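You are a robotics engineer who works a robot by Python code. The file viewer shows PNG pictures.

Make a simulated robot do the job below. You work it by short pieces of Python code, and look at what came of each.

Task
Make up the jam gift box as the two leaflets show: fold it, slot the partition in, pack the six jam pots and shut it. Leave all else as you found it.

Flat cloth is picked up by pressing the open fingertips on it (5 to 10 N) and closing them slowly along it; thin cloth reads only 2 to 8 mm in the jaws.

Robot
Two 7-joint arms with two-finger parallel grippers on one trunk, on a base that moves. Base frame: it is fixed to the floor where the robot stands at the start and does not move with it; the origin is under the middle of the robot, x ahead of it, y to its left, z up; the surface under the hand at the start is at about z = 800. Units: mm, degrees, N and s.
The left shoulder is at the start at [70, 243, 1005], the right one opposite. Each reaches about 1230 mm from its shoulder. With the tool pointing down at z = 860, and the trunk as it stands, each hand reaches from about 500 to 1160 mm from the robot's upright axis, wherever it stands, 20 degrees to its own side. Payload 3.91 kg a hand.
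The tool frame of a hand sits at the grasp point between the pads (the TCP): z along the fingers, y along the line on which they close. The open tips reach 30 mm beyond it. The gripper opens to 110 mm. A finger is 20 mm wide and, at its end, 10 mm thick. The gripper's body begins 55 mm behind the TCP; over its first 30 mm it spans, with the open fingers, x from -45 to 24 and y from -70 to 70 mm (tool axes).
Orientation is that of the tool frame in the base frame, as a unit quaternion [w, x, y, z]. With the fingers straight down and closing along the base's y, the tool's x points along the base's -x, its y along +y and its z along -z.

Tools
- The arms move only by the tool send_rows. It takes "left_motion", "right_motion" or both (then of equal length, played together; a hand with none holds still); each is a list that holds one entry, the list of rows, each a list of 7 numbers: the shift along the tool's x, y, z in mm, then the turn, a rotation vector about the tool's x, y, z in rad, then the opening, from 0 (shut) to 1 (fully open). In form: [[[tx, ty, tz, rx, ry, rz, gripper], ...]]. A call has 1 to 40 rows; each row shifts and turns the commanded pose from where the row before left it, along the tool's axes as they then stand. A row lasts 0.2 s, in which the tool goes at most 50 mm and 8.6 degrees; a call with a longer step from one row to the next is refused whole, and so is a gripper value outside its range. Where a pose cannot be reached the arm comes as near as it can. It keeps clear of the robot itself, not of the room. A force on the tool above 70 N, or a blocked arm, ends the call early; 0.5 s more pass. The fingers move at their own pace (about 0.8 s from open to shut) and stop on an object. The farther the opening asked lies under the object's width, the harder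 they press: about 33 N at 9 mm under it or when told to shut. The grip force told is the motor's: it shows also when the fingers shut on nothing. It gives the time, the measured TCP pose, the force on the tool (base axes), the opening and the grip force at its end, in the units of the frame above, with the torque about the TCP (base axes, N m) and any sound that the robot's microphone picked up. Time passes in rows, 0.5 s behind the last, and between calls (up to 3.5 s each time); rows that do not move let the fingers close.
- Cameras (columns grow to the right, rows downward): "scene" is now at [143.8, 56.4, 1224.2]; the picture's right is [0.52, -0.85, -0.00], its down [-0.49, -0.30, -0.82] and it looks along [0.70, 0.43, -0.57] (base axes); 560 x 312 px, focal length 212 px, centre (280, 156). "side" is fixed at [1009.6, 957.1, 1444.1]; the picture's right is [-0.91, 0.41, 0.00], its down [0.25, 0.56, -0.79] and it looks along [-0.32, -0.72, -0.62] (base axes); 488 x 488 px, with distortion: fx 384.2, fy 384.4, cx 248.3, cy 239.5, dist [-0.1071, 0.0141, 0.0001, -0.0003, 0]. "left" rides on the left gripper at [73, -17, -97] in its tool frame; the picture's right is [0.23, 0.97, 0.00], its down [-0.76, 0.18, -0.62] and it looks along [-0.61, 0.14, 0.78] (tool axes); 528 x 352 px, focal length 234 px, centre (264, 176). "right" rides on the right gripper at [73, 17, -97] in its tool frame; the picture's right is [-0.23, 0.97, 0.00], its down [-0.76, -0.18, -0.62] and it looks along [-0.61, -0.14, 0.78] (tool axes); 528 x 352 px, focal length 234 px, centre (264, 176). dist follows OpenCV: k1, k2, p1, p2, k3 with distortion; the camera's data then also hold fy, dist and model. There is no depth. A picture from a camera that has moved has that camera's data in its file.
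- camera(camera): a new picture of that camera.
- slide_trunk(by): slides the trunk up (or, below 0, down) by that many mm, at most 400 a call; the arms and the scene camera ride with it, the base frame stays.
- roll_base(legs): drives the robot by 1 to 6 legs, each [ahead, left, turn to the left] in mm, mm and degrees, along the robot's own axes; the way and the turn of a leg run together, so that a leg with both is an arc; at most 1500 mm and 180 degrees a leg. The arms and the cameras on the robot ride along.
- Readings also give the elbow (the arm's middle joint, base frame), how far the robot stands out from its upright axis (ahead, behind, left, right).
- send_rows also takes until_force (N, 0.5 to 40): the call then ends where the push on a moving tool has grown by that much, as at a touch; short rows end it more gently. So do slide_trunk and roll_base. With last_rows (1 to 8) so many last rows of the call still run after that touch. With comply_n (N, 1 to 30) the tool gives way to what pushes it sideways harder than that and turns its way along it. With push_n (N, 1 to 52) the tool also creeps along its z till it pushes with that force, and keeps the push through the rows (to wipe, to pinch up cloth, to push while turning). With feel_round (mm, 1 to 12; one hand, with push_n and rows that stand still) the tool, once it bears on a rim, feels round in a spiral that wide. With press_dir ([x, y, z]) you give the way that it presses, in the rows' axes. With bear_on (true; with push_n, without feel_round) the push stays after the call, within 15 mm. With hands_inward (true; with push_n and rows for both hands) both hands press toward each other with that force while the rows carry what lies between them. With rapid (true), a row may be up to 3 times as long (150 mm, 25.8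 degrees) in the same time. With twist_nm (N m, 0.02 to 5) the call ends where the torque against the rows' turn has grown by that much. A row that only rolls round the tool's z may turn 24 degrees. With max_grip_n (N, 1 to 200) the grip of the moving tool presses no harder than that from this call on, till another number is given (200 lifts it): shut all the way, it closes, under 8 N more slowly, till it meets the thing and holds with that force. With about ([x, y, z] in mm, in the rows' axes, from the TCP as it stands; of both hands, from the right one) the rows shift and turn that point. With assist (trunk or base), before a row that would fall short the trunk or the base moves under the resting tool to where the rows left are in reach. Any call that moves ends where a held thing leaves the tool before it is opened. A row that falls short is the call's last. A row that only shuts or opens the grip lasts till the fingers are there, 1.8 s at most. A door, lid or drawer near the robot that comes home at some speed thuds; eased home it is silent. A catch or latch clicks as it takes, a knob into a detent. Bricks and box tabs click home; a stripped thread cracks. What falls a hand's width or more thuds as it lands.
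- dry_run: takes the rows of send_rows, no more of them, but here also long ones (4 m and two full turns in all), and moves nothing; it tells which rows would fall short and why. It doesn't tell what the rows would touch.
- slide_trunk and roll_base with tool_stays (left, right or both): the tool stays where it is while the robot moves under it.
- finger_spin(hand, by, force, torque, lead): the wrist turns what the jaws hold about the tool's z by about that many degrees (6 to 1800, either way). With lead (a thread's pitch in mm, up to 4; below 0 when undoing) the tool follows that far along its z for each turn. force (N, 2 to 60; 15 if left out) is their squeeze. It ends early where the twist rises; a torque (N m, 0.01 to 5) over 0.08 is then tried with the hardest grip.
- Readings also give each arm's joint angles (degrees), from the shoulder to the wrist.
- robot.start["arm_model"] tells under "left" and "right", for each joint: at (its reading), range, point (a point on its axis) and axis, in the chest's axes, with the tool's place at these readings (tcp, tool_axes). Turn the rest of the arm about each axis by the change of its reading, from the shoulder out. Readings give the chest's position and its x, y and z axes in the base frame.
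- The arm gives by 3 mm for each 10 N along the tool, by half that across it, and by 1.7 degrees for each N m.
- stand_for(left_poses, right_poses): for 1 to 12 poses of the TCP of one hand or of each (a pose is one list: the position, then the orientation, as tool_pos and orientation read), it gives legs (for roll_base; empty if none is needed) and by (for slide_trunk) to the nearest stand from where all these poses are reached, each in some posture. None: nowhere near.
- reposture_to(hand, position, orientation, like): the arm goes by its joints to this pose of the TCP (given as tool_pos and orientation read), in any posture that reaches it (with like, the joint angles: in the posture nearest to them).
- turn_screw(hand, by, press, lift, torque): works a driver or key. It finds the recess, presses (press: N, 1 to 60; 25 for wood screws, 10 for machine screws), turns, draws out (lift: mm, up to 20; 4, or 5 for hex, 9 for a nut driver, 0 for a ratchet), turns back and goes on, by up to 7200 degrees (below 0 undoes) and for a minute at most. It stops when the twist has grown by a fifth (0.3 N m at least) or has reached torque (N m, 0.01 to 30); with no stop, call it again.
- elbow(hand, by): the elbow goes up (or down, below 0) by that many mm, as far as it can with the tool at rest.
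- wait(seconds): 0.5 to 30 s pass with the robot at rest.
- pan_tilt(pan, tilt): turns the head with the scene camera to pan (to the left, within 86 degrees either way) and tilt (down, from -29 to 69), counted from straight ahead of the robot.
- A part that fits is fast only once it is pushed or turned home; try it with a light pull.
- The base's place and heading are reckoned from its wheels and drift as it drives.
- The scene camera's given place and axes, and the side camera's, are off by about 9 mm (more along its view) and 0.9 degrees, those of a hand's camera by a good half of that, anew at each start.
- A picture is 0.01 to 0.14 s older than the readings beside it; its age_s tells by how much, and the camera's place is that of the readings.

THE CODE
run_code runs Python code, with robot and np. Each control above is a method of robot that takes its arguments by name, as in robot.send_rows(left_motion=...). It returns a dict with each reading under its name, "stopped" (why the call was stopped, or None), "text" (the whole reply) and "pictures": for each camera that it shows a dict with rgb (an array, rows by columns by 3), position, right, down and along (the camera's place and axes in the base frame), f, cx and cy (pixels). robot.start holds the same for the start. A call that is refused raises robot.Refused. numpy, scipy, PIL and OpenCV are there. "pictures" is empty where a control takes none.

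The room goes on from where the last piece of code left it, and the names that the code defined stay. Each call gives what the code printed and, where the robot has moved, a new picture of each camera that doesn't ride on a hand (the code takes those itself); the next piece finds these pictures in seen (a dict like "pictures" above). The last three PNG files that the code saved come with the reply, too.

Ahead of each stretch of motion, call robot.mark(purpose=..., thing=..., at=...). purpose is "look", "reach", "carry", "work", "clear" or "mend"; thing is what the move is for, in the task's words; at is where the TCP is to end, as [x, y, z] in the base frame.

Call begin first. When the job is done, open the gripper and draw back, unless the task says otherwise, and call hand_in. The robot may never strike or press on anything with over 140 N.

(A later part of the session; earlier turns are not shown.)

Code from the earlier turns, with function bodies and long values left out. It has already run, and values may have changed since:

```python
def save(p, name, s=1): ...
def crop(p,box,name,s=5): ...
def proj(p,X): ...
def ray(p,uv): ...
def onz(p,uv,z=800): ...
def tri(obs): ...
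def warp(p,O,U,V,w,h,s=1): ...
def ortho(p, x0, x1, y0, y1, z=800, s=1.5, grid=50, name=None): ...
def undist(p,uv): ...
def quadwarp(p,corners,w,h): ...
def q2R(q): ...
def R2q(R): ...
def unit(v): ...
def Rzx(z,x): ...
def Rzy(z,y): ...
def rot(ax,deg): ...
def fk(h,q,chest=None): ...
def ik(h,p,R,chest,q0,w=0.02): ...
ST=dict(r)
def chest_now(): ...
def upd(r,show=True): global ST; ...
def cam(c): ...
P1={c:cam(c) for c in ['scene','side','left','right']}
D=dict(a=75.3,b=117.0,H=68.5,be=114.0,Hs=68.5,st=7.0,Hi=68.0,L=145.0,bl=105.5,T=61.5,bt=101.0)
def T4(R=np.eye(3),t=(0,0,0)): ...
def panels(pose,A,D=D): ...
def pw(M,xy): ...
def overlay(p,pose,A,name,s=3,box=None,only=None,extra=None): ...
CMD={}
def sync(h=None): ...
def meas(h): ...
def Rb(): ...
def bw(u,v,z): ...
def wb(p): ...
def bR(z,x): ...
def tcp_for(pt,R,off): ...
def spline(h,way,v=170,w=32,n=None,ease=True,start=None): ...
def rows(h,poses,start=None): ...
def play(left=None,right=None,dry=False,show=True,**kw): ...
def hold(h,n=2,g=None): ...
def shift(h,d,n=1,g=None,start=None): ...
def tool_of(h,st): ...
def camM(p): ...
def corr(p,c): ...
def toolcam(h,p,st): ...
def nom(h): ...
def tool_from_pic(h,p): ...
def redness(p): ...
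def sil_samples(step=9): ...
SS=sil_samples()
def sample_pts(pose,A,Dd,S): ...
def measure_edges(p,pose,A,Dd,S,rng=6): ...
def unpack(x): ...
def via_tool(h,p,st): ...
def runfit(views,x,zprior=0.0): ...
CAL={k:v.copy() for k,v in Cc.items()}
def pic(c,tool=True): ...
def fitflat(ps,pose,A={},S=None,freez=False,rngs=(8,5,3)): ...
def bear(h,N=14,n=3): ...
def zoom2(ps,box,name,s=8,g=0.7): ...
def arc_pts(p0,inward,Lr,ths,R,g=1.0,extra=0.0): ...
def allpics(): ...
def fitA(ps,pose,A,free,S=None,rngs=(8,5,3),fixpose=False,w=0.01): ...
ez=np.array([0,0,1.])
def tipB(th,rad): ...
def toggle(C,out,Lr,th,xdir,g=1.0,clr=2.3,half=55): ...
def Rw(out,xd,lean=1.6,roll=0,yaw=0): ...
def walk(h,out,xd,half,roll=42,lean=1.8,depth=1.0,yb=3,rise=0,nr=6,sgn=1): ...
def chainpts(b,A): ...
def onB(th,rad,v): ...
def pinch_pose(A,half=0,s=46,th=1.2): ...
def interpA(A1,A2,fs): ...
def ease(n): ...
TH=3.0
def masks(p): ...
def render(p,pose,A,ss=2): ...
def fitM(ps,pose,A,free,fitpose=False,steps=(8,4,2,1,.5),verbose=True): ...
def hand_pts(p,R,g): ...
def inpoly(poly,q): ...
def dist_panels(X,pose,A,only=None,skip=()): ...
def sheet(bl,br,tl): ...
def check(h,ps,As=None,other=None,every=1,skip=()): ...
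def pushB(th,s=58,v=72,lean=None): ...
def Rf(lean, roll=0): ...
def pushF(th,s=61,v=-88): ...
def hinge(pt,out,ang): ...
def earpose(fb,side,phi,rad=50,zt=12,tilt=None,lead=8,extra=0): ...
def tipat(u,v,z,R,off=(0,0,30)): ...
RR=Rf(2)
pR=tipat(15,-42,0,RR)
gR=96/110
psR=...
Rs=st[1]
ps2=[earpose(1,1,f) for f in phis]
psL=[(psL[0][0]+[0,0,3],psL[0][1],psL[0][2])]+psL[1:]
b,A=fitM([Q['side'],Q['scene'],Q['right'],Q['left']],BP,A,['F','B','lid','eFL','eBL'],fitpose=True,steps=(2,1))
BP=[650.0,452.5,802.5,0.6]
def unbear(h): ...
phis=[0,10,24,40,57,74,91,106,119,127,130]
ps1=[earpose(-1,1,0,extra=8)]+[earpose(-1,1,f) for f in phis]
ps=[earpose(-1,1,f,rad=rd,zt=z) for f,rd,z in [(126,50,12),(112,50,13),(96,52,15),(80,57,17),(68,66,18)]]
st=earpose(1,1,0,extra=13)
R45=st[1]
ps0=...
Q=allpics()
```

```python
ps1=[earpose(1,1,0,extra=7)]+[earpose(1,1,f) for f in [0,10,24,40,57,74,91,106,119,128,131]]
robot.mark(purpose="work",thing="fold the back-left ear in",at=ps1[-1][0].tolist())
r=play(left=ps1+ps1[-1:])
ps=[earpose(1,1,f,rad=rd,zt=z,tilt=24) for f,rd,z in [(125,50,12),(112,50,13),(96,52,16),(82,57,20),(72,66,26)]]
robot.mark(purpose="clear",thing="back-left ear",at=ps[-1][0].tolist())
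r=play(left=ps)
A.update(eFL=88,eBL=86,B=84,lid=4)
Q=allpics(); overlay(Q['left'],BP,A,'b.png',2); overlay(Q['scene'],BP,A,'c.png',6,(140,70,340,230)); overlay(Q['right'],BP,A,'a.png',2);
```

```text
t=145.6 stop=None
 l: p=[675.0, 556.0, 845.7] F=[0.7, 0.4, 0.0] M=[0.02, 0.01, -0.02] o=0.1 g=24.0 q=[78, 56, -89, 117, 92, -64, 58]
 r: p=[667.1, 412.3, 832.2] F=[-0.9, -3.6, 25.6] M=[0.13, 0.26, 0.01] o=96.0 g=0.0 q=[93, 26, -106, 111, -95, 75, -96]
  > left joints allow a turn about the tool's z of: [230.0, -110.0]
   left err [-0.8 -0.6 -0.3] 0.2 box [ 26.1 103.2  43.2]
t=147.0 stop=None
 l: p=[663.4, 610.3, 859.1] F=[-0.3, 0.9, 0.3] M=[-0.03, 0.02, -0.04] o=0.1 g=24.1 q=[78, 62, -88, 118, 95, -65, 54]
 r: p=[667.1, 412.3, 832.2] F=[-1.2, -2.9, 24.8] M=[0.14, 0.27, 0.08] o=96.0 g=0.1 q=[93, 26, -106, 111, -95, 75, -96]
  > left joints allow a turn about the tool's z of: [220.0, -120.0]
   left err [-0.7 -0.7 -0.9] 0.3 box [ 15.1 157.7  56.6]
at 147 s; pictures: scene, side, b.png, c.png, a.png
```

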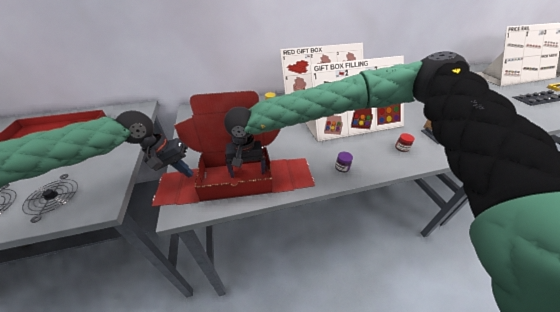

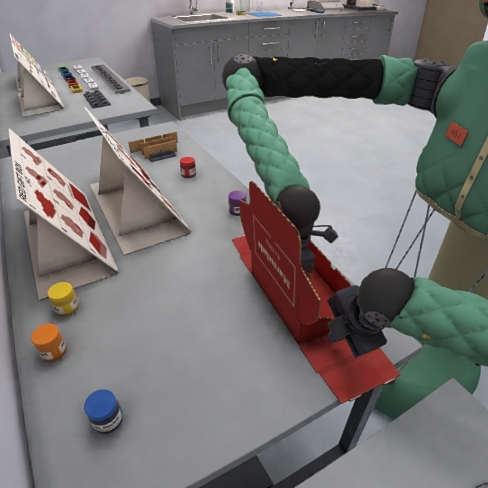

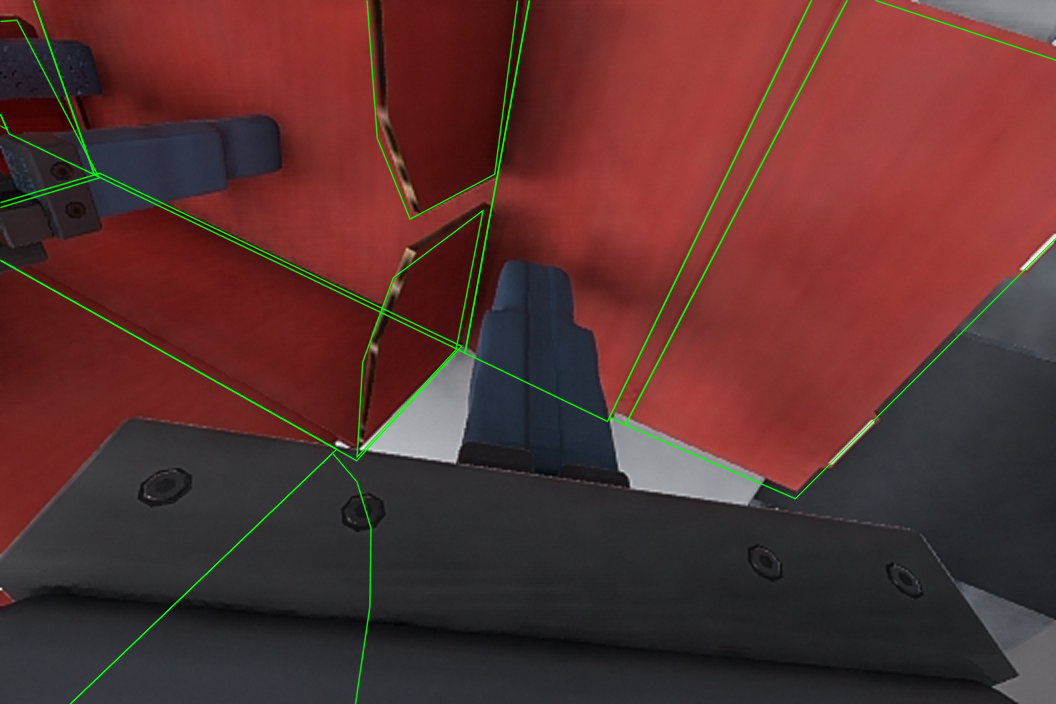

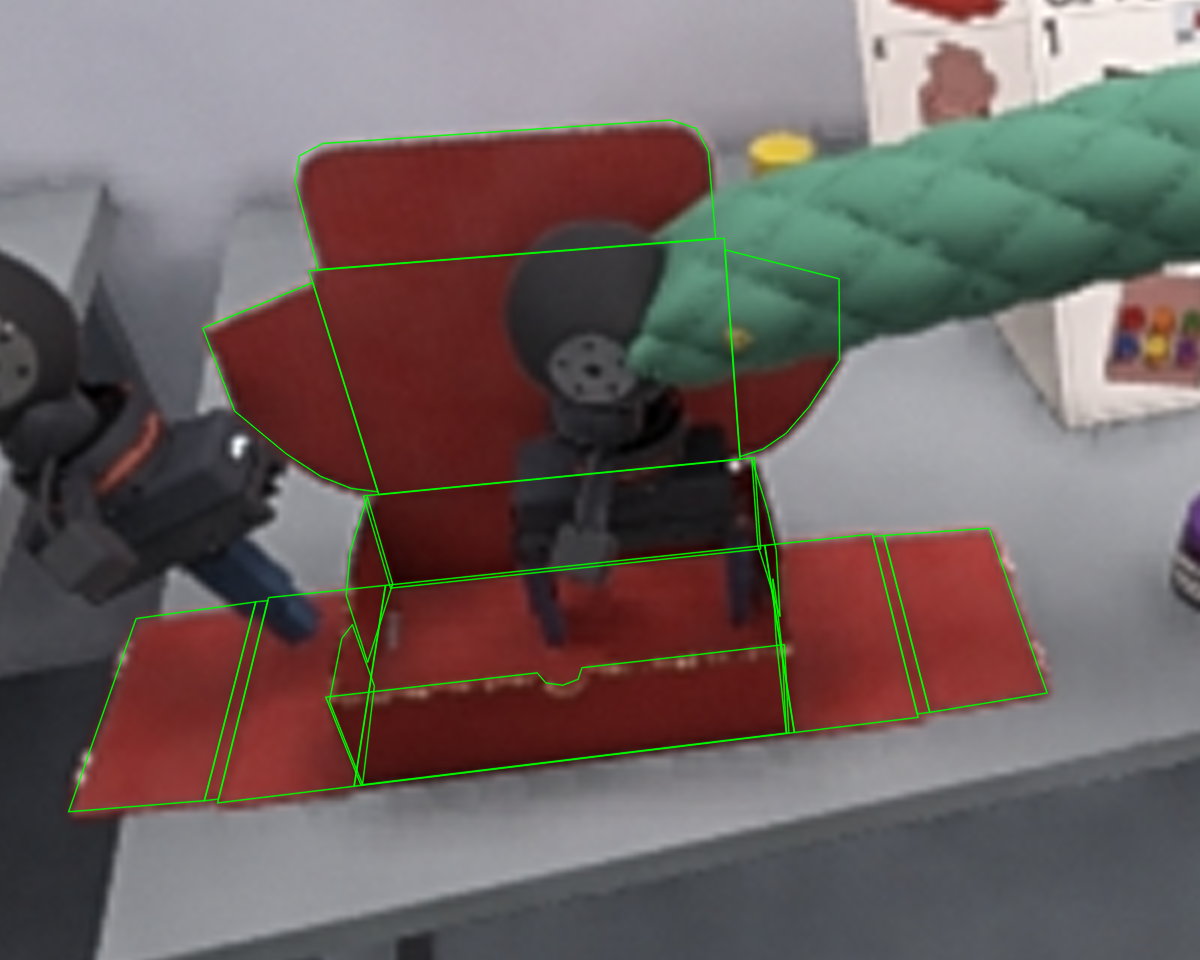

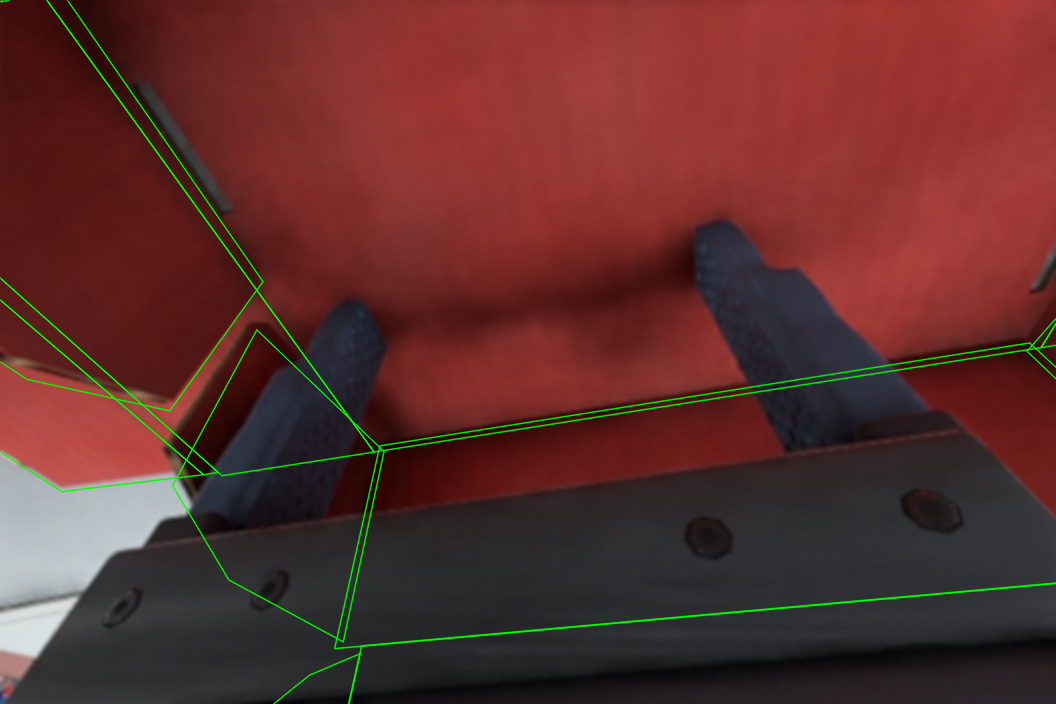

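```python
print(tri([(corr(P1['left'],CAL['left']),(695/2,140/2)),(corr(P1['side'],CAL['side']),(1358/3,1135/3))]))
b,_=fitA([Q['side'],Q['scene'],Q['left'],Q['right']],BP,A,['iR'],S=[s for s in SS if s[0] in('iL','iR')],rngs=(6,4,3))
def chain2d(S,strip,side='L'):
    M=panels([0,0,0,0],{'S'+side:S,'r'+side:strip/2,'i'+side:strip/2}); return M['S'+side][0],M['i'+side][0]
def sideA(S,strip,n='L'): return {**A,'S'+n:S,'r'+n:strip/2,'i'+n:strip/2}
def side_push(S,strip,s,lean,half,side=1,u=0):
    n='L' if side>0 else 'R'; Mo,Mi=chain2d(S,strip,n)
    X=pw(Mi,[[s,0,-TH]])[0]; X[0]=u; nout=-Mi[:3,2]
    R=Rf(0,side*lean); Rl=Rb().T@R
    C=np.array([[0,-side*half,30],[0,-side*(half+10),30]]); k=np.argmin((C@Rl.T)@nout)
    return (tcp_for(bw(*X),R,C[k]),R,half/55)
BP=b; ub=Rb()[:,0]; vb=Rb()[:,1]
R25=Rf(0,25)
s0=(tcp_for(bw(0,253,-21),R25,[0,-10,30]),R25,0.0)
psL=spline('left',[(tipat(5,240,28,R25),R25,0.0),(tipat(0,287,12,R25),None,None),(s0[0]+vb*14,None,None),s0],v=130)
unbear('right'); pR=tipat(20,-70,0,RR); gR=40/110
psR=spline('right',[(CMD['right'][0]+[0,0,16],None,0.75),(tipat(20,-70,8,RR),RR,gR),(pR+[0,0,3],RR,gR)],n=len(psL))
check('left',psL,A,other=psR,every=2)
KF=[(0,0,60,25,0),(4,5,60,25,0),(10,12,60,25,0),(16,19,59,25,0),(22,26,58,25,3),(29,35,57,26,12),(36,44,55,27,22),(42,53,53,29,32),(47,62,52,32,40),(51,72,51,35,44),(53,80,50,38,44),(54,84,50,40,44)]
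ps1=[side_push(*k) for k in KF]
check('left',ps1,[sideA(k[0],k[1]) for k in KF],other=[(pR,RR,gR)],skip=('iL',))
```

```text
(array([514.5 , 768.12, 830.54]), [array([ 0.5, -0.2]), array([-0.5, -0.2])])
fit [648.53 449.88 802.5    0.75] {'iR': -2.1} [22, 29, 9, 7] 0.67
0 [ 16 169  57] fing (26, 'SL') body (26, 'dL') cam (102, 'F') arm (64, 'dL') hands 95 leaf 489 zmin 28 q [78, 62, -88, 117, 96, -65, 52] 
2 [ 10 211  57] fing (25, 'iL') body (49, 'dL') cam (122, 'iL') arm (100, 'dL') hands 138 leaf 530 zmin 27 q [77, 66, -88, 117, 98, -65, 47] 
4 [  4 258  55] fing (23, 'iL') body (76, 'dL') cam (135, 'iL') arm (144, 'dL') hands 196 leaf 577 zmin 25 q [77, 71, -87, 116, 100, -66, 42] 
6 [  0 300  37] fing (24, 'iL') body (106, 'iL') cam (137, 'iL') arm (181, 'dL') hands 254 leaf 616 zmin 8 q [75, 74, -88, 115, 101, -65, 36] 
8 [  0 284   2] fing (8, 'iL') body (68, 'iL') cam (99, 'iL') arm (152, 'iL') hands 244 leaf 598 zmin -27 q [73, 72, -89, 114, 99, -62, 37] 
9 [  0 275   2] fing (1, 'iL') body (63, 'iL') cam (95, 'iL') arm (147, 'iL') hands 235 leaf 589 zmin -27 q [73, 71, -89, 115, 98, -62, 38] 
0 [  0 273  20] fing (60, 'rL') body (79, 'iL') cam (110, 'iL') arm (155, 'dL') hands 233 leaf 589 zmin -9 q [74, 71, -89, 115, 99, -63, 39] 
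1 [  0 272  35] fing (60, 'rL') body (78, 'iL') cam (109, 'iL') arm (155, 'dL') hands 232 leaf 590 zmin 6 q [75, 72, -88, 116, 100, -64, 40] 
2 [  0 268  56] fing (60, 'rL') body (78, 'iL') cam (109, 'iL') arm (155, 'dL') hands 228 leaf 588 zmin 27 q [77, 72, -87, 117, 101, -66, 41] 
3 [  0 259  76] fing (59, 'rL') body (76, 'iL') cam (107, 'iL') arm (152, 'dL') hands 219 leaf 582 zmin 47 q [78, 71, -87, 117, 101, -67, 42] 
4 [  0 250  92] fing (58, 'rL') body (75, 'dL') cam (106, 'iL') arm (150, 'dL') hands 211 leaf 575 zmin 61 q [79, 71, -86, 118, 102, -68, 44] 
5 [  0 240 105] fing (57, 'rL') body (70, 'dL') cam (106, 'iL') arm (149, 'dL') hands 206 leaf 567 zmin 70 q [80, 70, -85, 118, 103, -68, 45] 
6 [  0 228 111] fing (53, 'rL') body (66, 'dL') cam (104, 'iL') arm (145, 'dL') hands 186 leaf 549 zmin 72 q [80, 70, -85, 119, 103, -68, 45] 
7 [  0 218 110] fing (48, 'rL') body (63, 'dL') cam (105, 'iL') arm (139, 'dL') hands 166 leaf 531 zmin 65 q [79, 69, -85, 119, 104, -66, 45] 
8 [  0 207 104] fing (44, 'rL') body (62, 'dL') cam (110, 'iL') arm (132, 'dL') hands 149 leaf 514 zmin 54 q [78, 69, -85, 119, 106, -63, 44] 
9 [  0 194  96] fing (41, 'rL') body (60, 'dL') cam (115, 'iL') arm (123, 'dL') hands 133 leaf 499 zmin 42 q [77, 68, -84, 119, 107, -60, 43] 
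10 [  0 185  88] fing (35, 'eBL') body (55, 'dL') cam (118, 'iL') arm (118, 'dL') hands 124 leaf 490 zmin 33 q [75, 68, -84, 118, 109, -57, 42] 
11 [  0 180  84] fing (31, 'eBL') body (53, 'dL') cam (117, 'iL') arm (115, 'dL') hands 119 leaf 486 zmin 28 q [74, 68, -84, 118, 110, -56, 40]
at 147 s; pictures: none, as the robot has not moved
```

```python
BP=[649,451,802.5,0.7]; ub=Rb()[:,0]; vb=Rb()[:,1]
R10=Rf(0,10); VE=D['b']+D['Hs']+D['st']+D['Hi']; print(VE)
s0=(tcp_for(bw(0,VE+8,-3),R10,[0,-10,15]),R10,0.0)
psL=spline('left',[(tipat(5,235,30,Rf(0,18)),Rf(0,18),0.0),(s0[0]+vb*6+ez*30,R10,None),s0],v=130)
pR=tipat(20,-70,0,RR)
psR=spline('right',[(CMD['right'][0]+[0,0,16],None,0.75),(tipat(20,-70,8,RR),RR,gR),(pR+[0,0,2],RR,gR)],n=len(psL))
X=np.concatenate([np.concatenate(list(hand_pts(*p).values())) for p in psL]); m=X[:,1]>778; print(X[m,2].min() if m.any() else None)
robot.mark(purpose="reach",thing="overhanging end of the left side wall",at=s0[0].tolist())
r=play(left=psL,right=psR)
robot.mark(purpose="work",thing="hold the box's base panel down",at=pR.tolist())
r=bear('right',28,n=4)
pl=pic('left'); overlay(pl,BP,A,'b.png',2.5);
```

```text
259.025597513477
854.5446884975001
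t=149.4 stop=None
 l: p=[643.9, 729.9, 812.4] F=[1.0, 0.3, -0.9] M=[0.02, 0.02, -0.03] o=0.1 g=24.1 q=[79, 69, -92, 118, 86, -73, 49]
 r: p=[667.9, 381.2, 833.7] F=[-0.1, 1.0, -0.7] M=[0.0, -0.02, -0.01] o=40.3 g=0.1 q=[93, 30, -106, 113, -96, 76, -96]
  > left joints allow a turn about the tool's z of: [220.0, -120.0]
  > right joints allow a turn about the tool's z of: [270.0, -70.0]
   left err [-1.7 -0.6 -0.1] 0.1 box [ -1.7 278.9   9.9]
   right err [-0.9 -0.  -0.8] 0.4 box [ 18.  -70.   31.2]
t=150.3 stop=None
 l: p=[643.9, 729.2, 810.8] F=[0.2, -0.2, 0.6] M=[0.0, 0.02, -0.02] o=0.1 g=23.8 q=[79, 69, -93, 118, 86, -73, 49]
 r: p=[668.6, 380.0, 832.0] F=[-1.8, -4.8, 28.4] M=[0.05, 0.28, 0.03] o=39.7 g=0.0 q=[93, 29, -106, 112, -96, 75, -97]
  > left_mean force: [0.13, -0.22, -0.17]
  > right_mean force: [-0.25, -2.3, 17.83]
  > right joints allow a turn about the tool's z of: [270.0, -70.0]
   right err [0. 0. 0.] 0.0 box [ 18.7 -71.2  29.5]
at 150 s; pictures: scene, side, b.png
```

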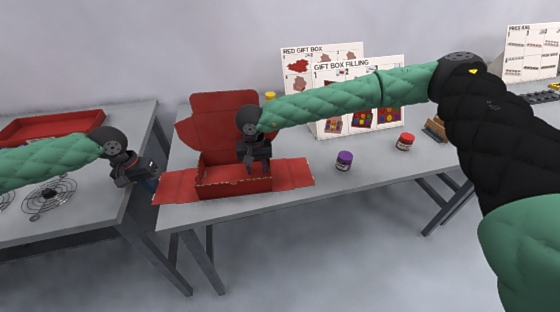

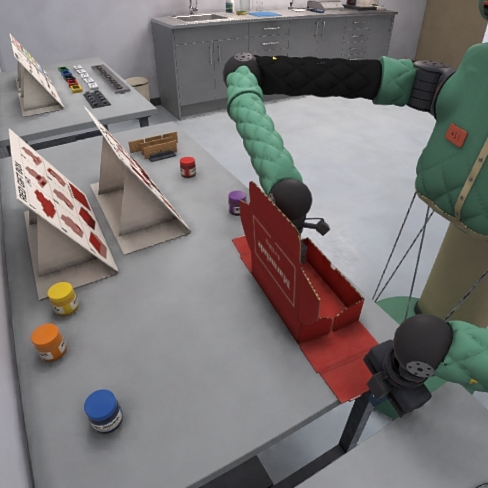

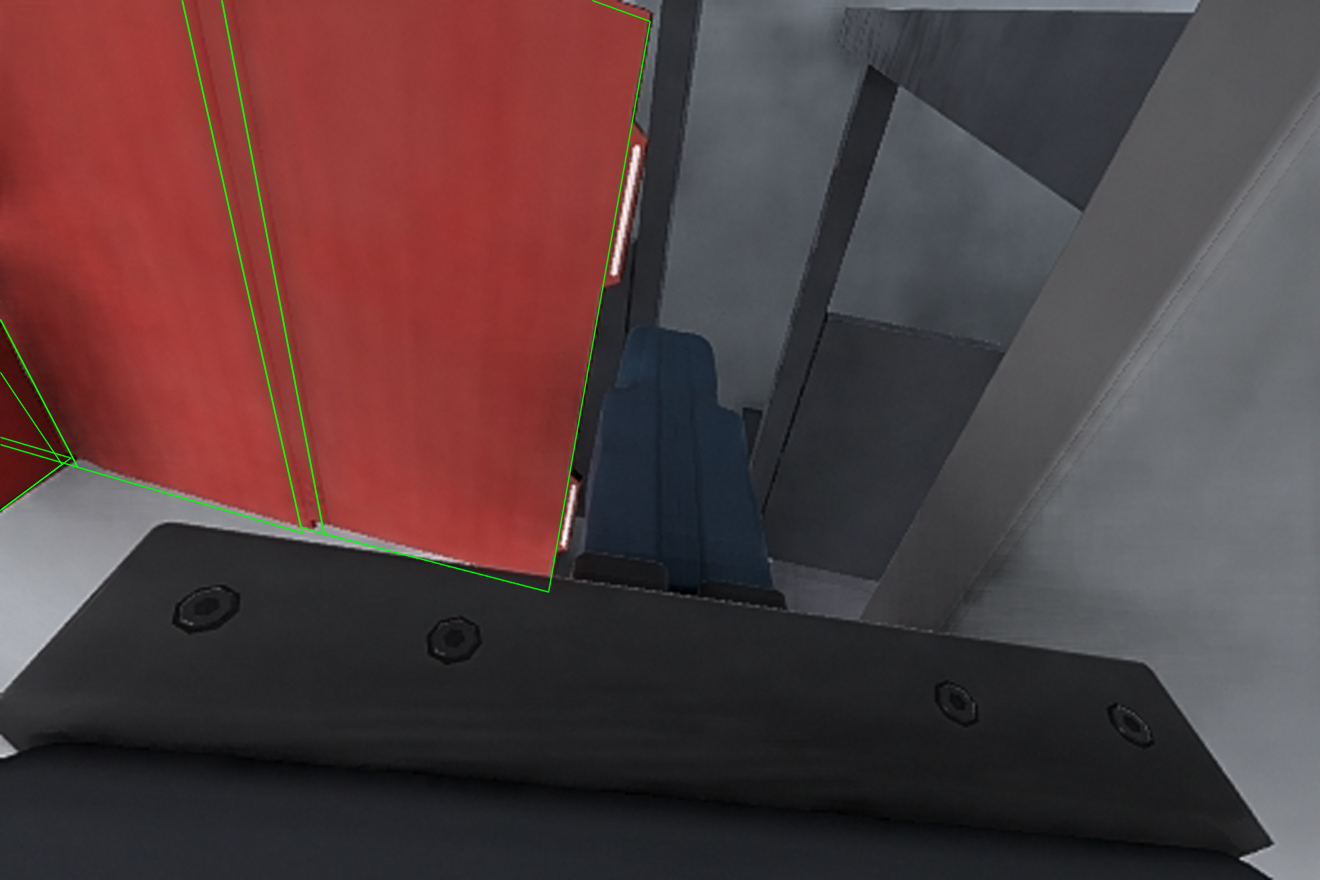

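```python
sync('left')
def side_edge(S,strip,lean,half=0,side=1,pre=2.0,dep=15,u=0):
    n='L' if side>0 else 'R'; Mo,Mi=chain2d(S,strip,n)
    X=pw(Mi,[[D['Hi']-pre,0,-TH]])[0]; X[0]=u; R=Rf(0,side*lean)
    return (tcp_for(bw(*X),R,[0,-side*(half+10),30-dep]),R,half/55)
ps=[side_edge(0,0,10,pre=-3),side_edge(0,0,10,pre=1.5),side_edge(1.5,3,11,pre=2.5),side_edge(4.5,8,14),side_edge(9,14,18,pre=1.5),side_edge(15,21,22,pre=1),side_edge(22,29,25,pre=1)]
KF=[(29,37,53,26,8),(36,45,52,27,18),(42,54,52,29,28),(47,63,51,32,37),(51,72,51,35,44),(53,80,50,38,44),(54,84,50,40,44)]
ps+=[side_push(*k) for k in KF]
for p in ps: print(np.round(wb(p[0]+p[1]@[0,-55*p[2]-10,30]),1))
robot.mark(purpose="work",thing="fold the left side wall up",at=ps[-1][0].tolist())
r=play(left=ps+ps[-1:])
Q=allpics(); overlay(Q['left'],BP,sideA(54,84),'b.png',2.5); overlay(Q['scene'],BP,sideA(54,84),'c.png',6,(120,70,320,230));
```

```text
[  0.  259.4 -17.8]
[ -0.  254.9 -17.8]
[  0.  253.5 -10.5]
[ -0.  251.9   3.1]
[  0.  247.1  21.3]
[ -0.  237.6  43.3]
[  0.  221.8  65.5]
[ -0.  203.5  84.7]
[ -0.  184.6  95.9]
[ -0.  165.4 102.7]
[  0.  148.  103.9]
[  0.  132.9 102.3]
[ -0.  123.8  97.8]
[  0.  119.3  95.5]
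t=153.4 stop=None
 l: p=[646.7, 632.3, 887.8] F=[-0.6, 1.6, 0.5] M=[-0.07, -0.04, -0.04] o=87.5 g=0.2 q=[78, 69, -87, 119, 111, -56, 41]
 r: p=[668.7, 380.0, 831.9] F=[-2.1, -4.1, 27.0] M=[0.05, 0.3, 0.0] o=39.6 g=0.0 q=[93, 30, -106, 112, -95, 76, -97]
  > left joints allow a turn about the tool's z of: [210.0, -130.0]
   left err [-0.1  1.3  1.6] 0.0 box [ -0.1 181.3  85.3]
at 154 s; pictures: scene, side, b.png, c.png
```

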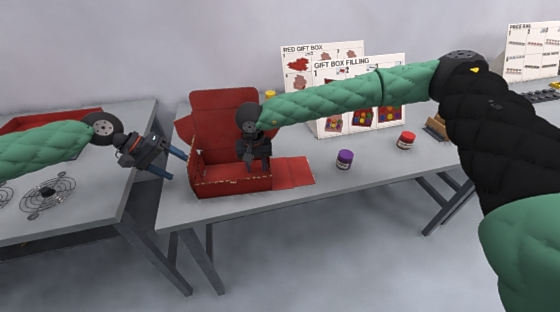

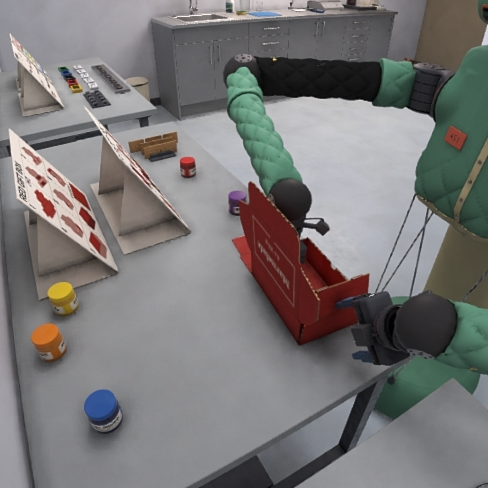

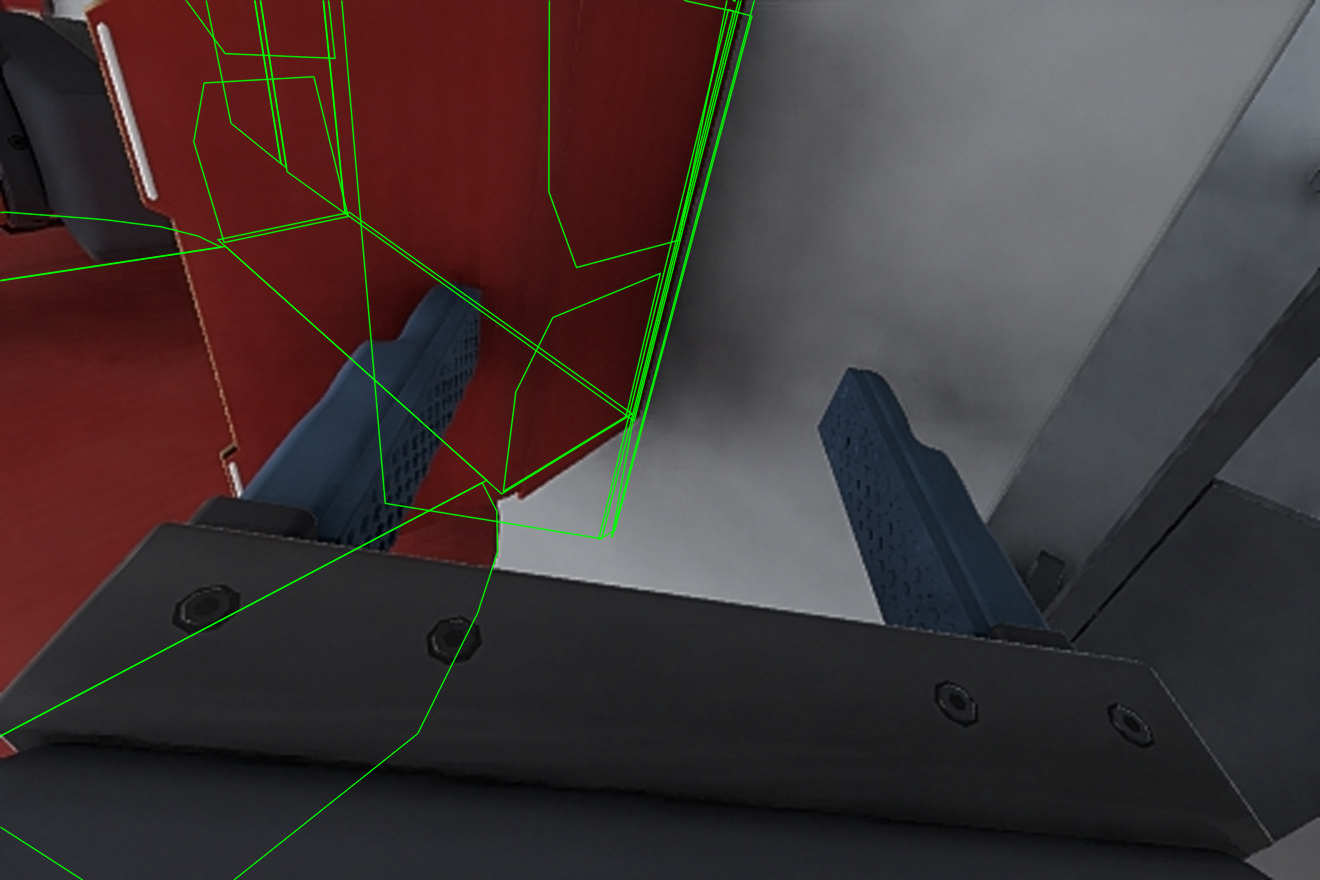

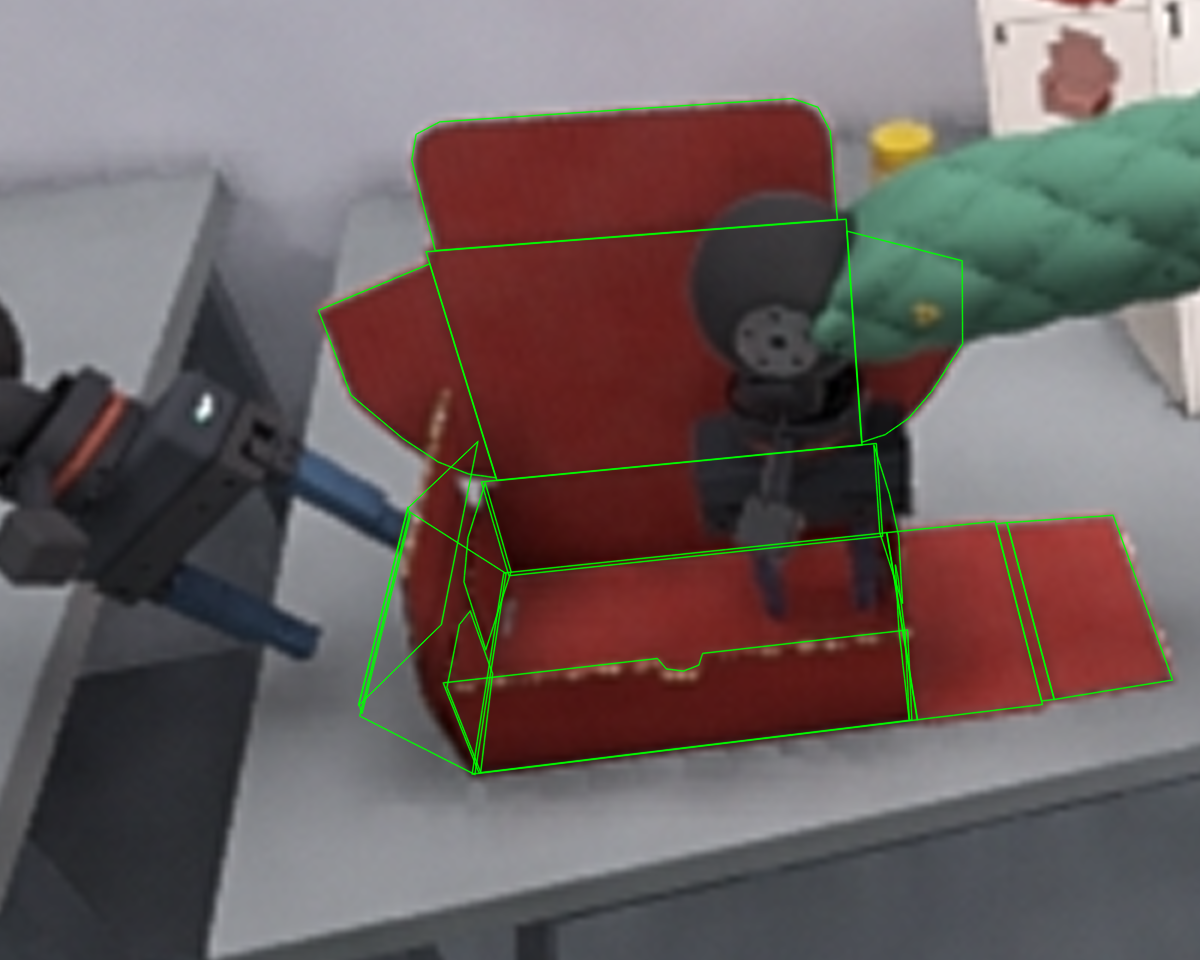

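```python
Q=allpics()
def fitside(Q,S0,strip0,n='L',cams=('side','scene','left')):
    best=None; MK=[]
    for c in cams:
        MK.append((Q[c],)+masks(Q[c]))
    for S in range(int(S0)-12,min(int(S0)+13,93),3):
        for st_ in range(max(int(strip0)-24,0),int(strip0)+25,4):
            c=0
            for p,red,bg in MK:
                m=render(p,BP,sideA(S,st_,n),1); c+=((1-m)[red].sum()+m[bg].sum())*(0.3 if 220<p['f']<300 else 1)
            if best is None or c<best[0]: best=(c,S,st_)
    return best
pl=pic('left')
# tab corner and hinge corner in the hand picture, tab line seen from the side camera
for S,st_ in [(76,28),(80,24),(84,20),(80,32)]:
    M=panels(BP,sideA(S,st_)); 
    print(S,st_,proj(pl,pw(M['iL'][0],[[D['Hi'],-27,-3],[D['Hi'],27,-3]]))*2.5,proj(pl,pw(M['SL'][0],[[D['Hs'],-74.5,-3]]))*2.5,proj(Q['side'],pw(M['iL'][0],[[D['Hi'],-68.5,-1.5],[D['Hi'],68.5,-1.5]])))
overlay(pl,BP,sideA(80,24),'b.png',2.5,only=['SL','rL','iL']); overlay(Q['side'],BP,sideA(80,24),'c.png',6,(230,200,420,380));
```

```text
76 28 [[255.56 469.52]
 [187.5  217.11]] [[546.2  512.24]] [[309.72 296.75]
 [370.63 275.26]]
80 24 [[239.61 458.61]
 [166.82 205.77]] [[534.53 505.65]] [[308.37 294.55]
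 [369.15 273.28]]
84 20 [[225.63 447.19]
 [149.14 194.43]] [[523.62 498.61]] [[306.99 292.47]
 [367.63 271.42]]
80 32 [[233.71 430.54]
 [163.12 182.82]] [[534.53 505.65]] [[305.52 292.23]
 [365.84 271.36]]
at 154 s; pictures: b.png, c.png
```

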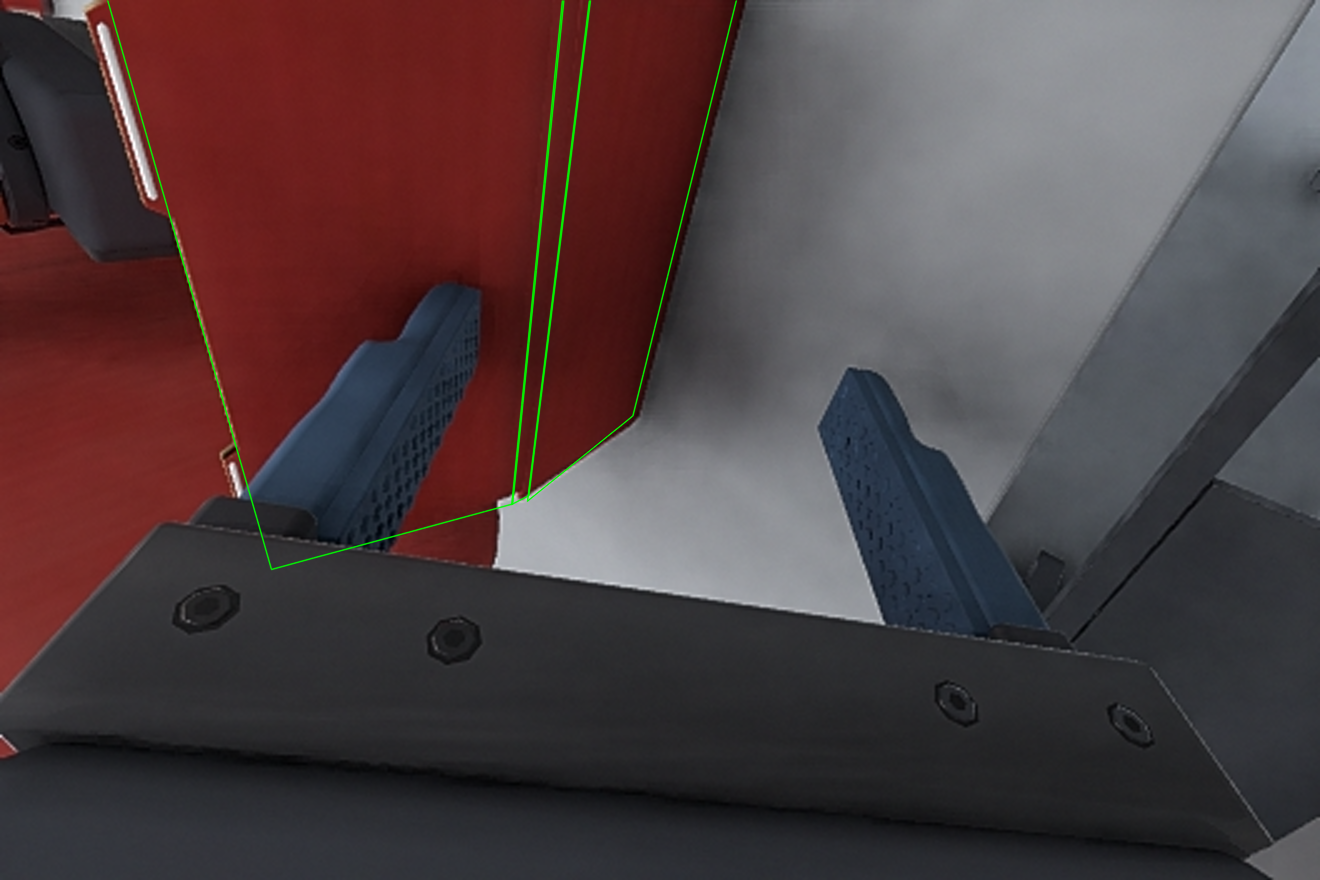

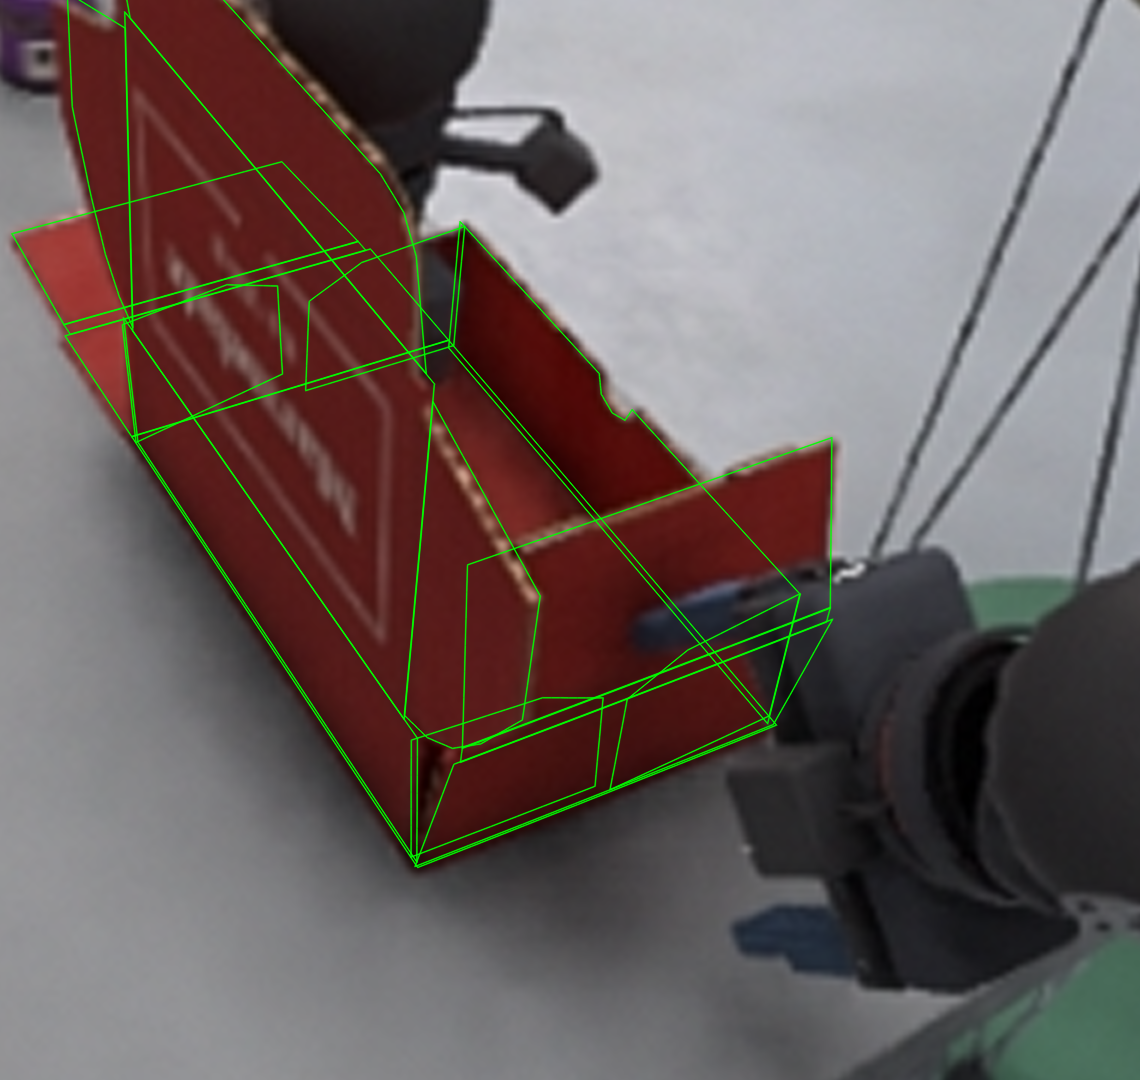

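```python
import inspect
P={c:pic(c) for c in ['scene','side','left','right']}
save(P['left'],'l.png',2); save(P['side'],'s.png',2); save(P['scene'],'sc.png',2)
```

```text
at 154 s; pictures: l.png, s.png, sc.png
```

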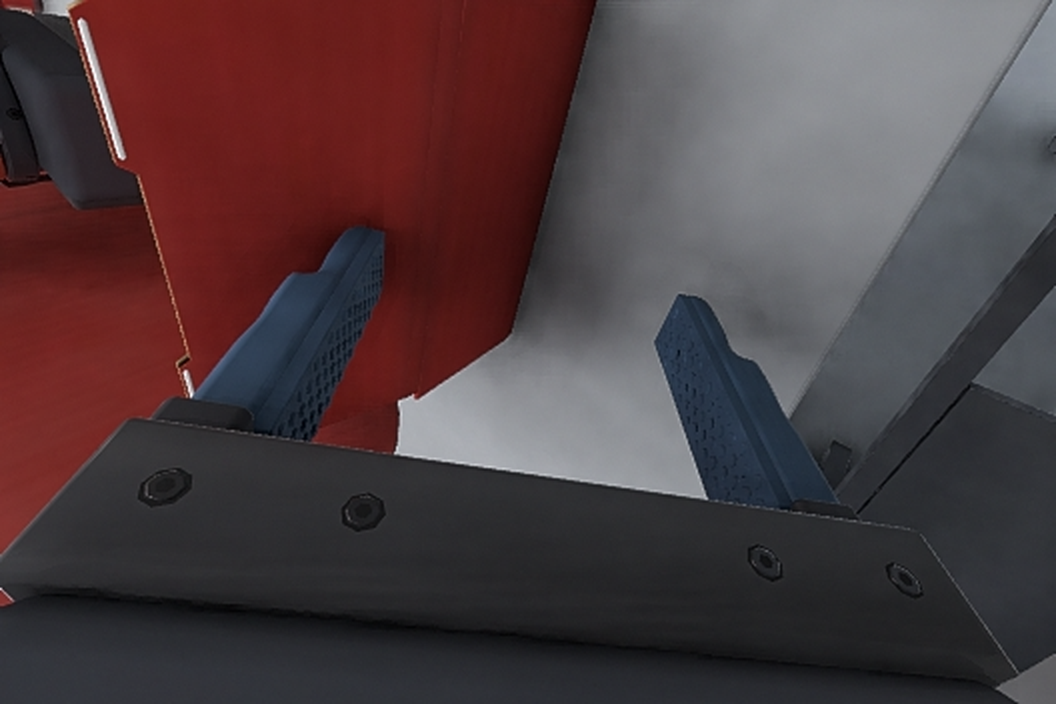

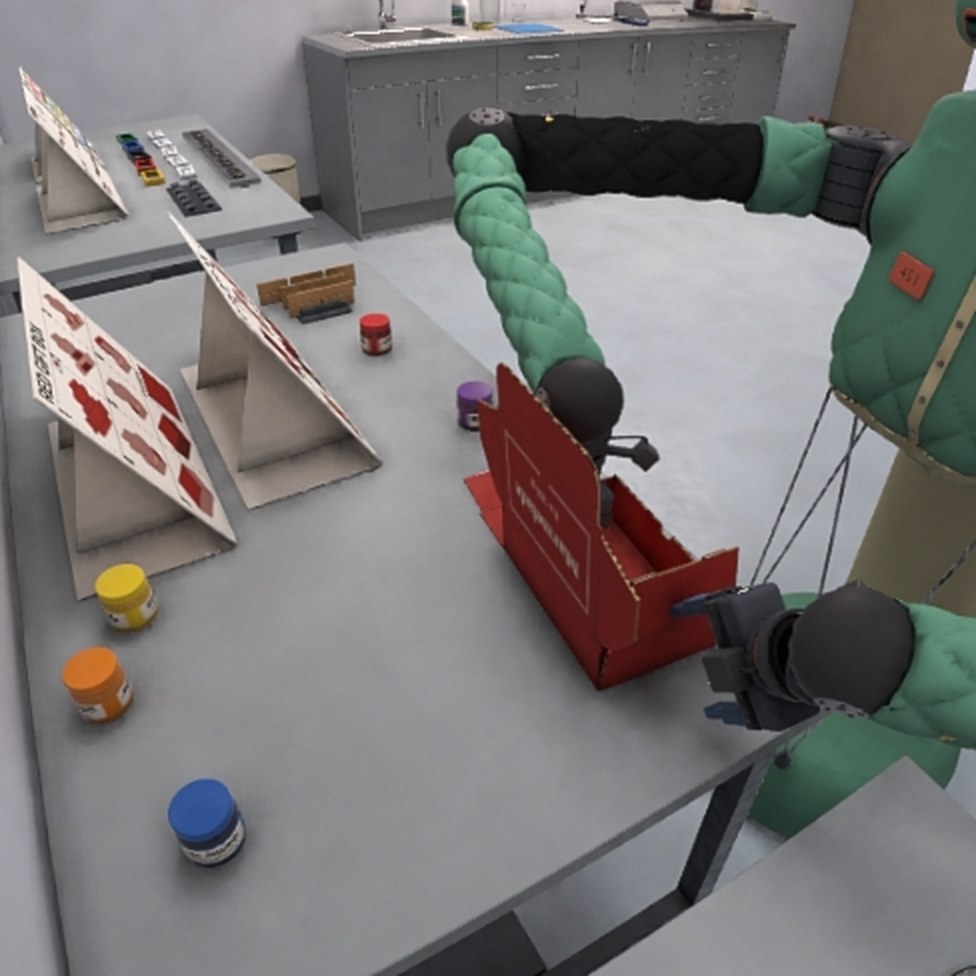

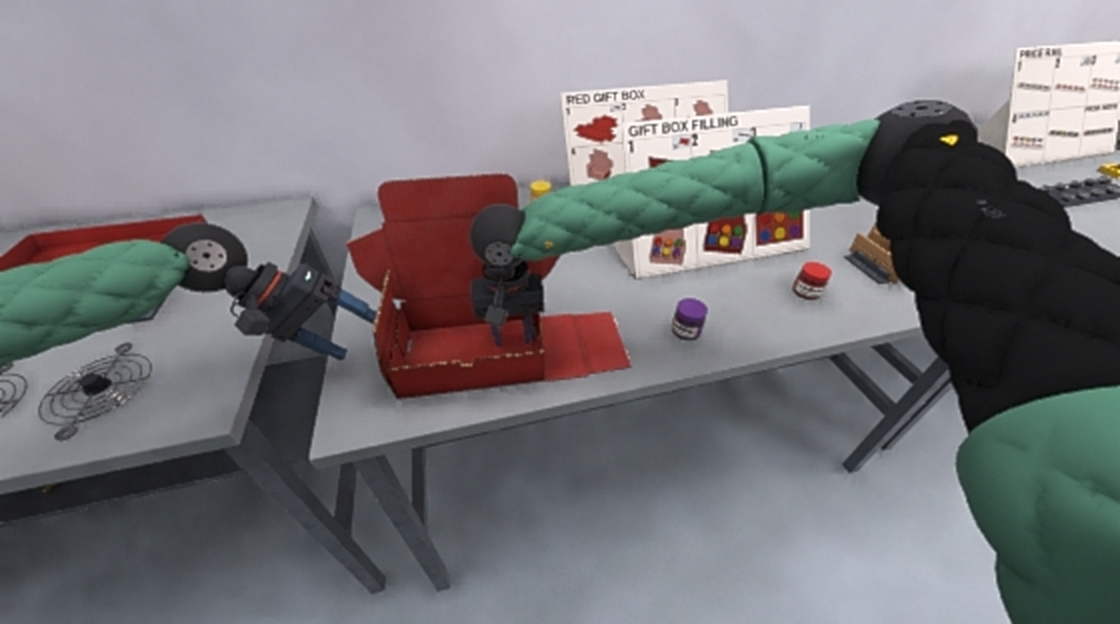

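```python
A1=sideA(80,24)
overlay(P['right'],BP,A1,'r.png',2)
overlay(P['scene'],BP,A1,'sc.png',6,box=(150,80,330,210))
overlay(P['left'],BP,A1,'l.png',2)
```

```text
at 154 s; pictures: r.png, sc.png, l.png
```

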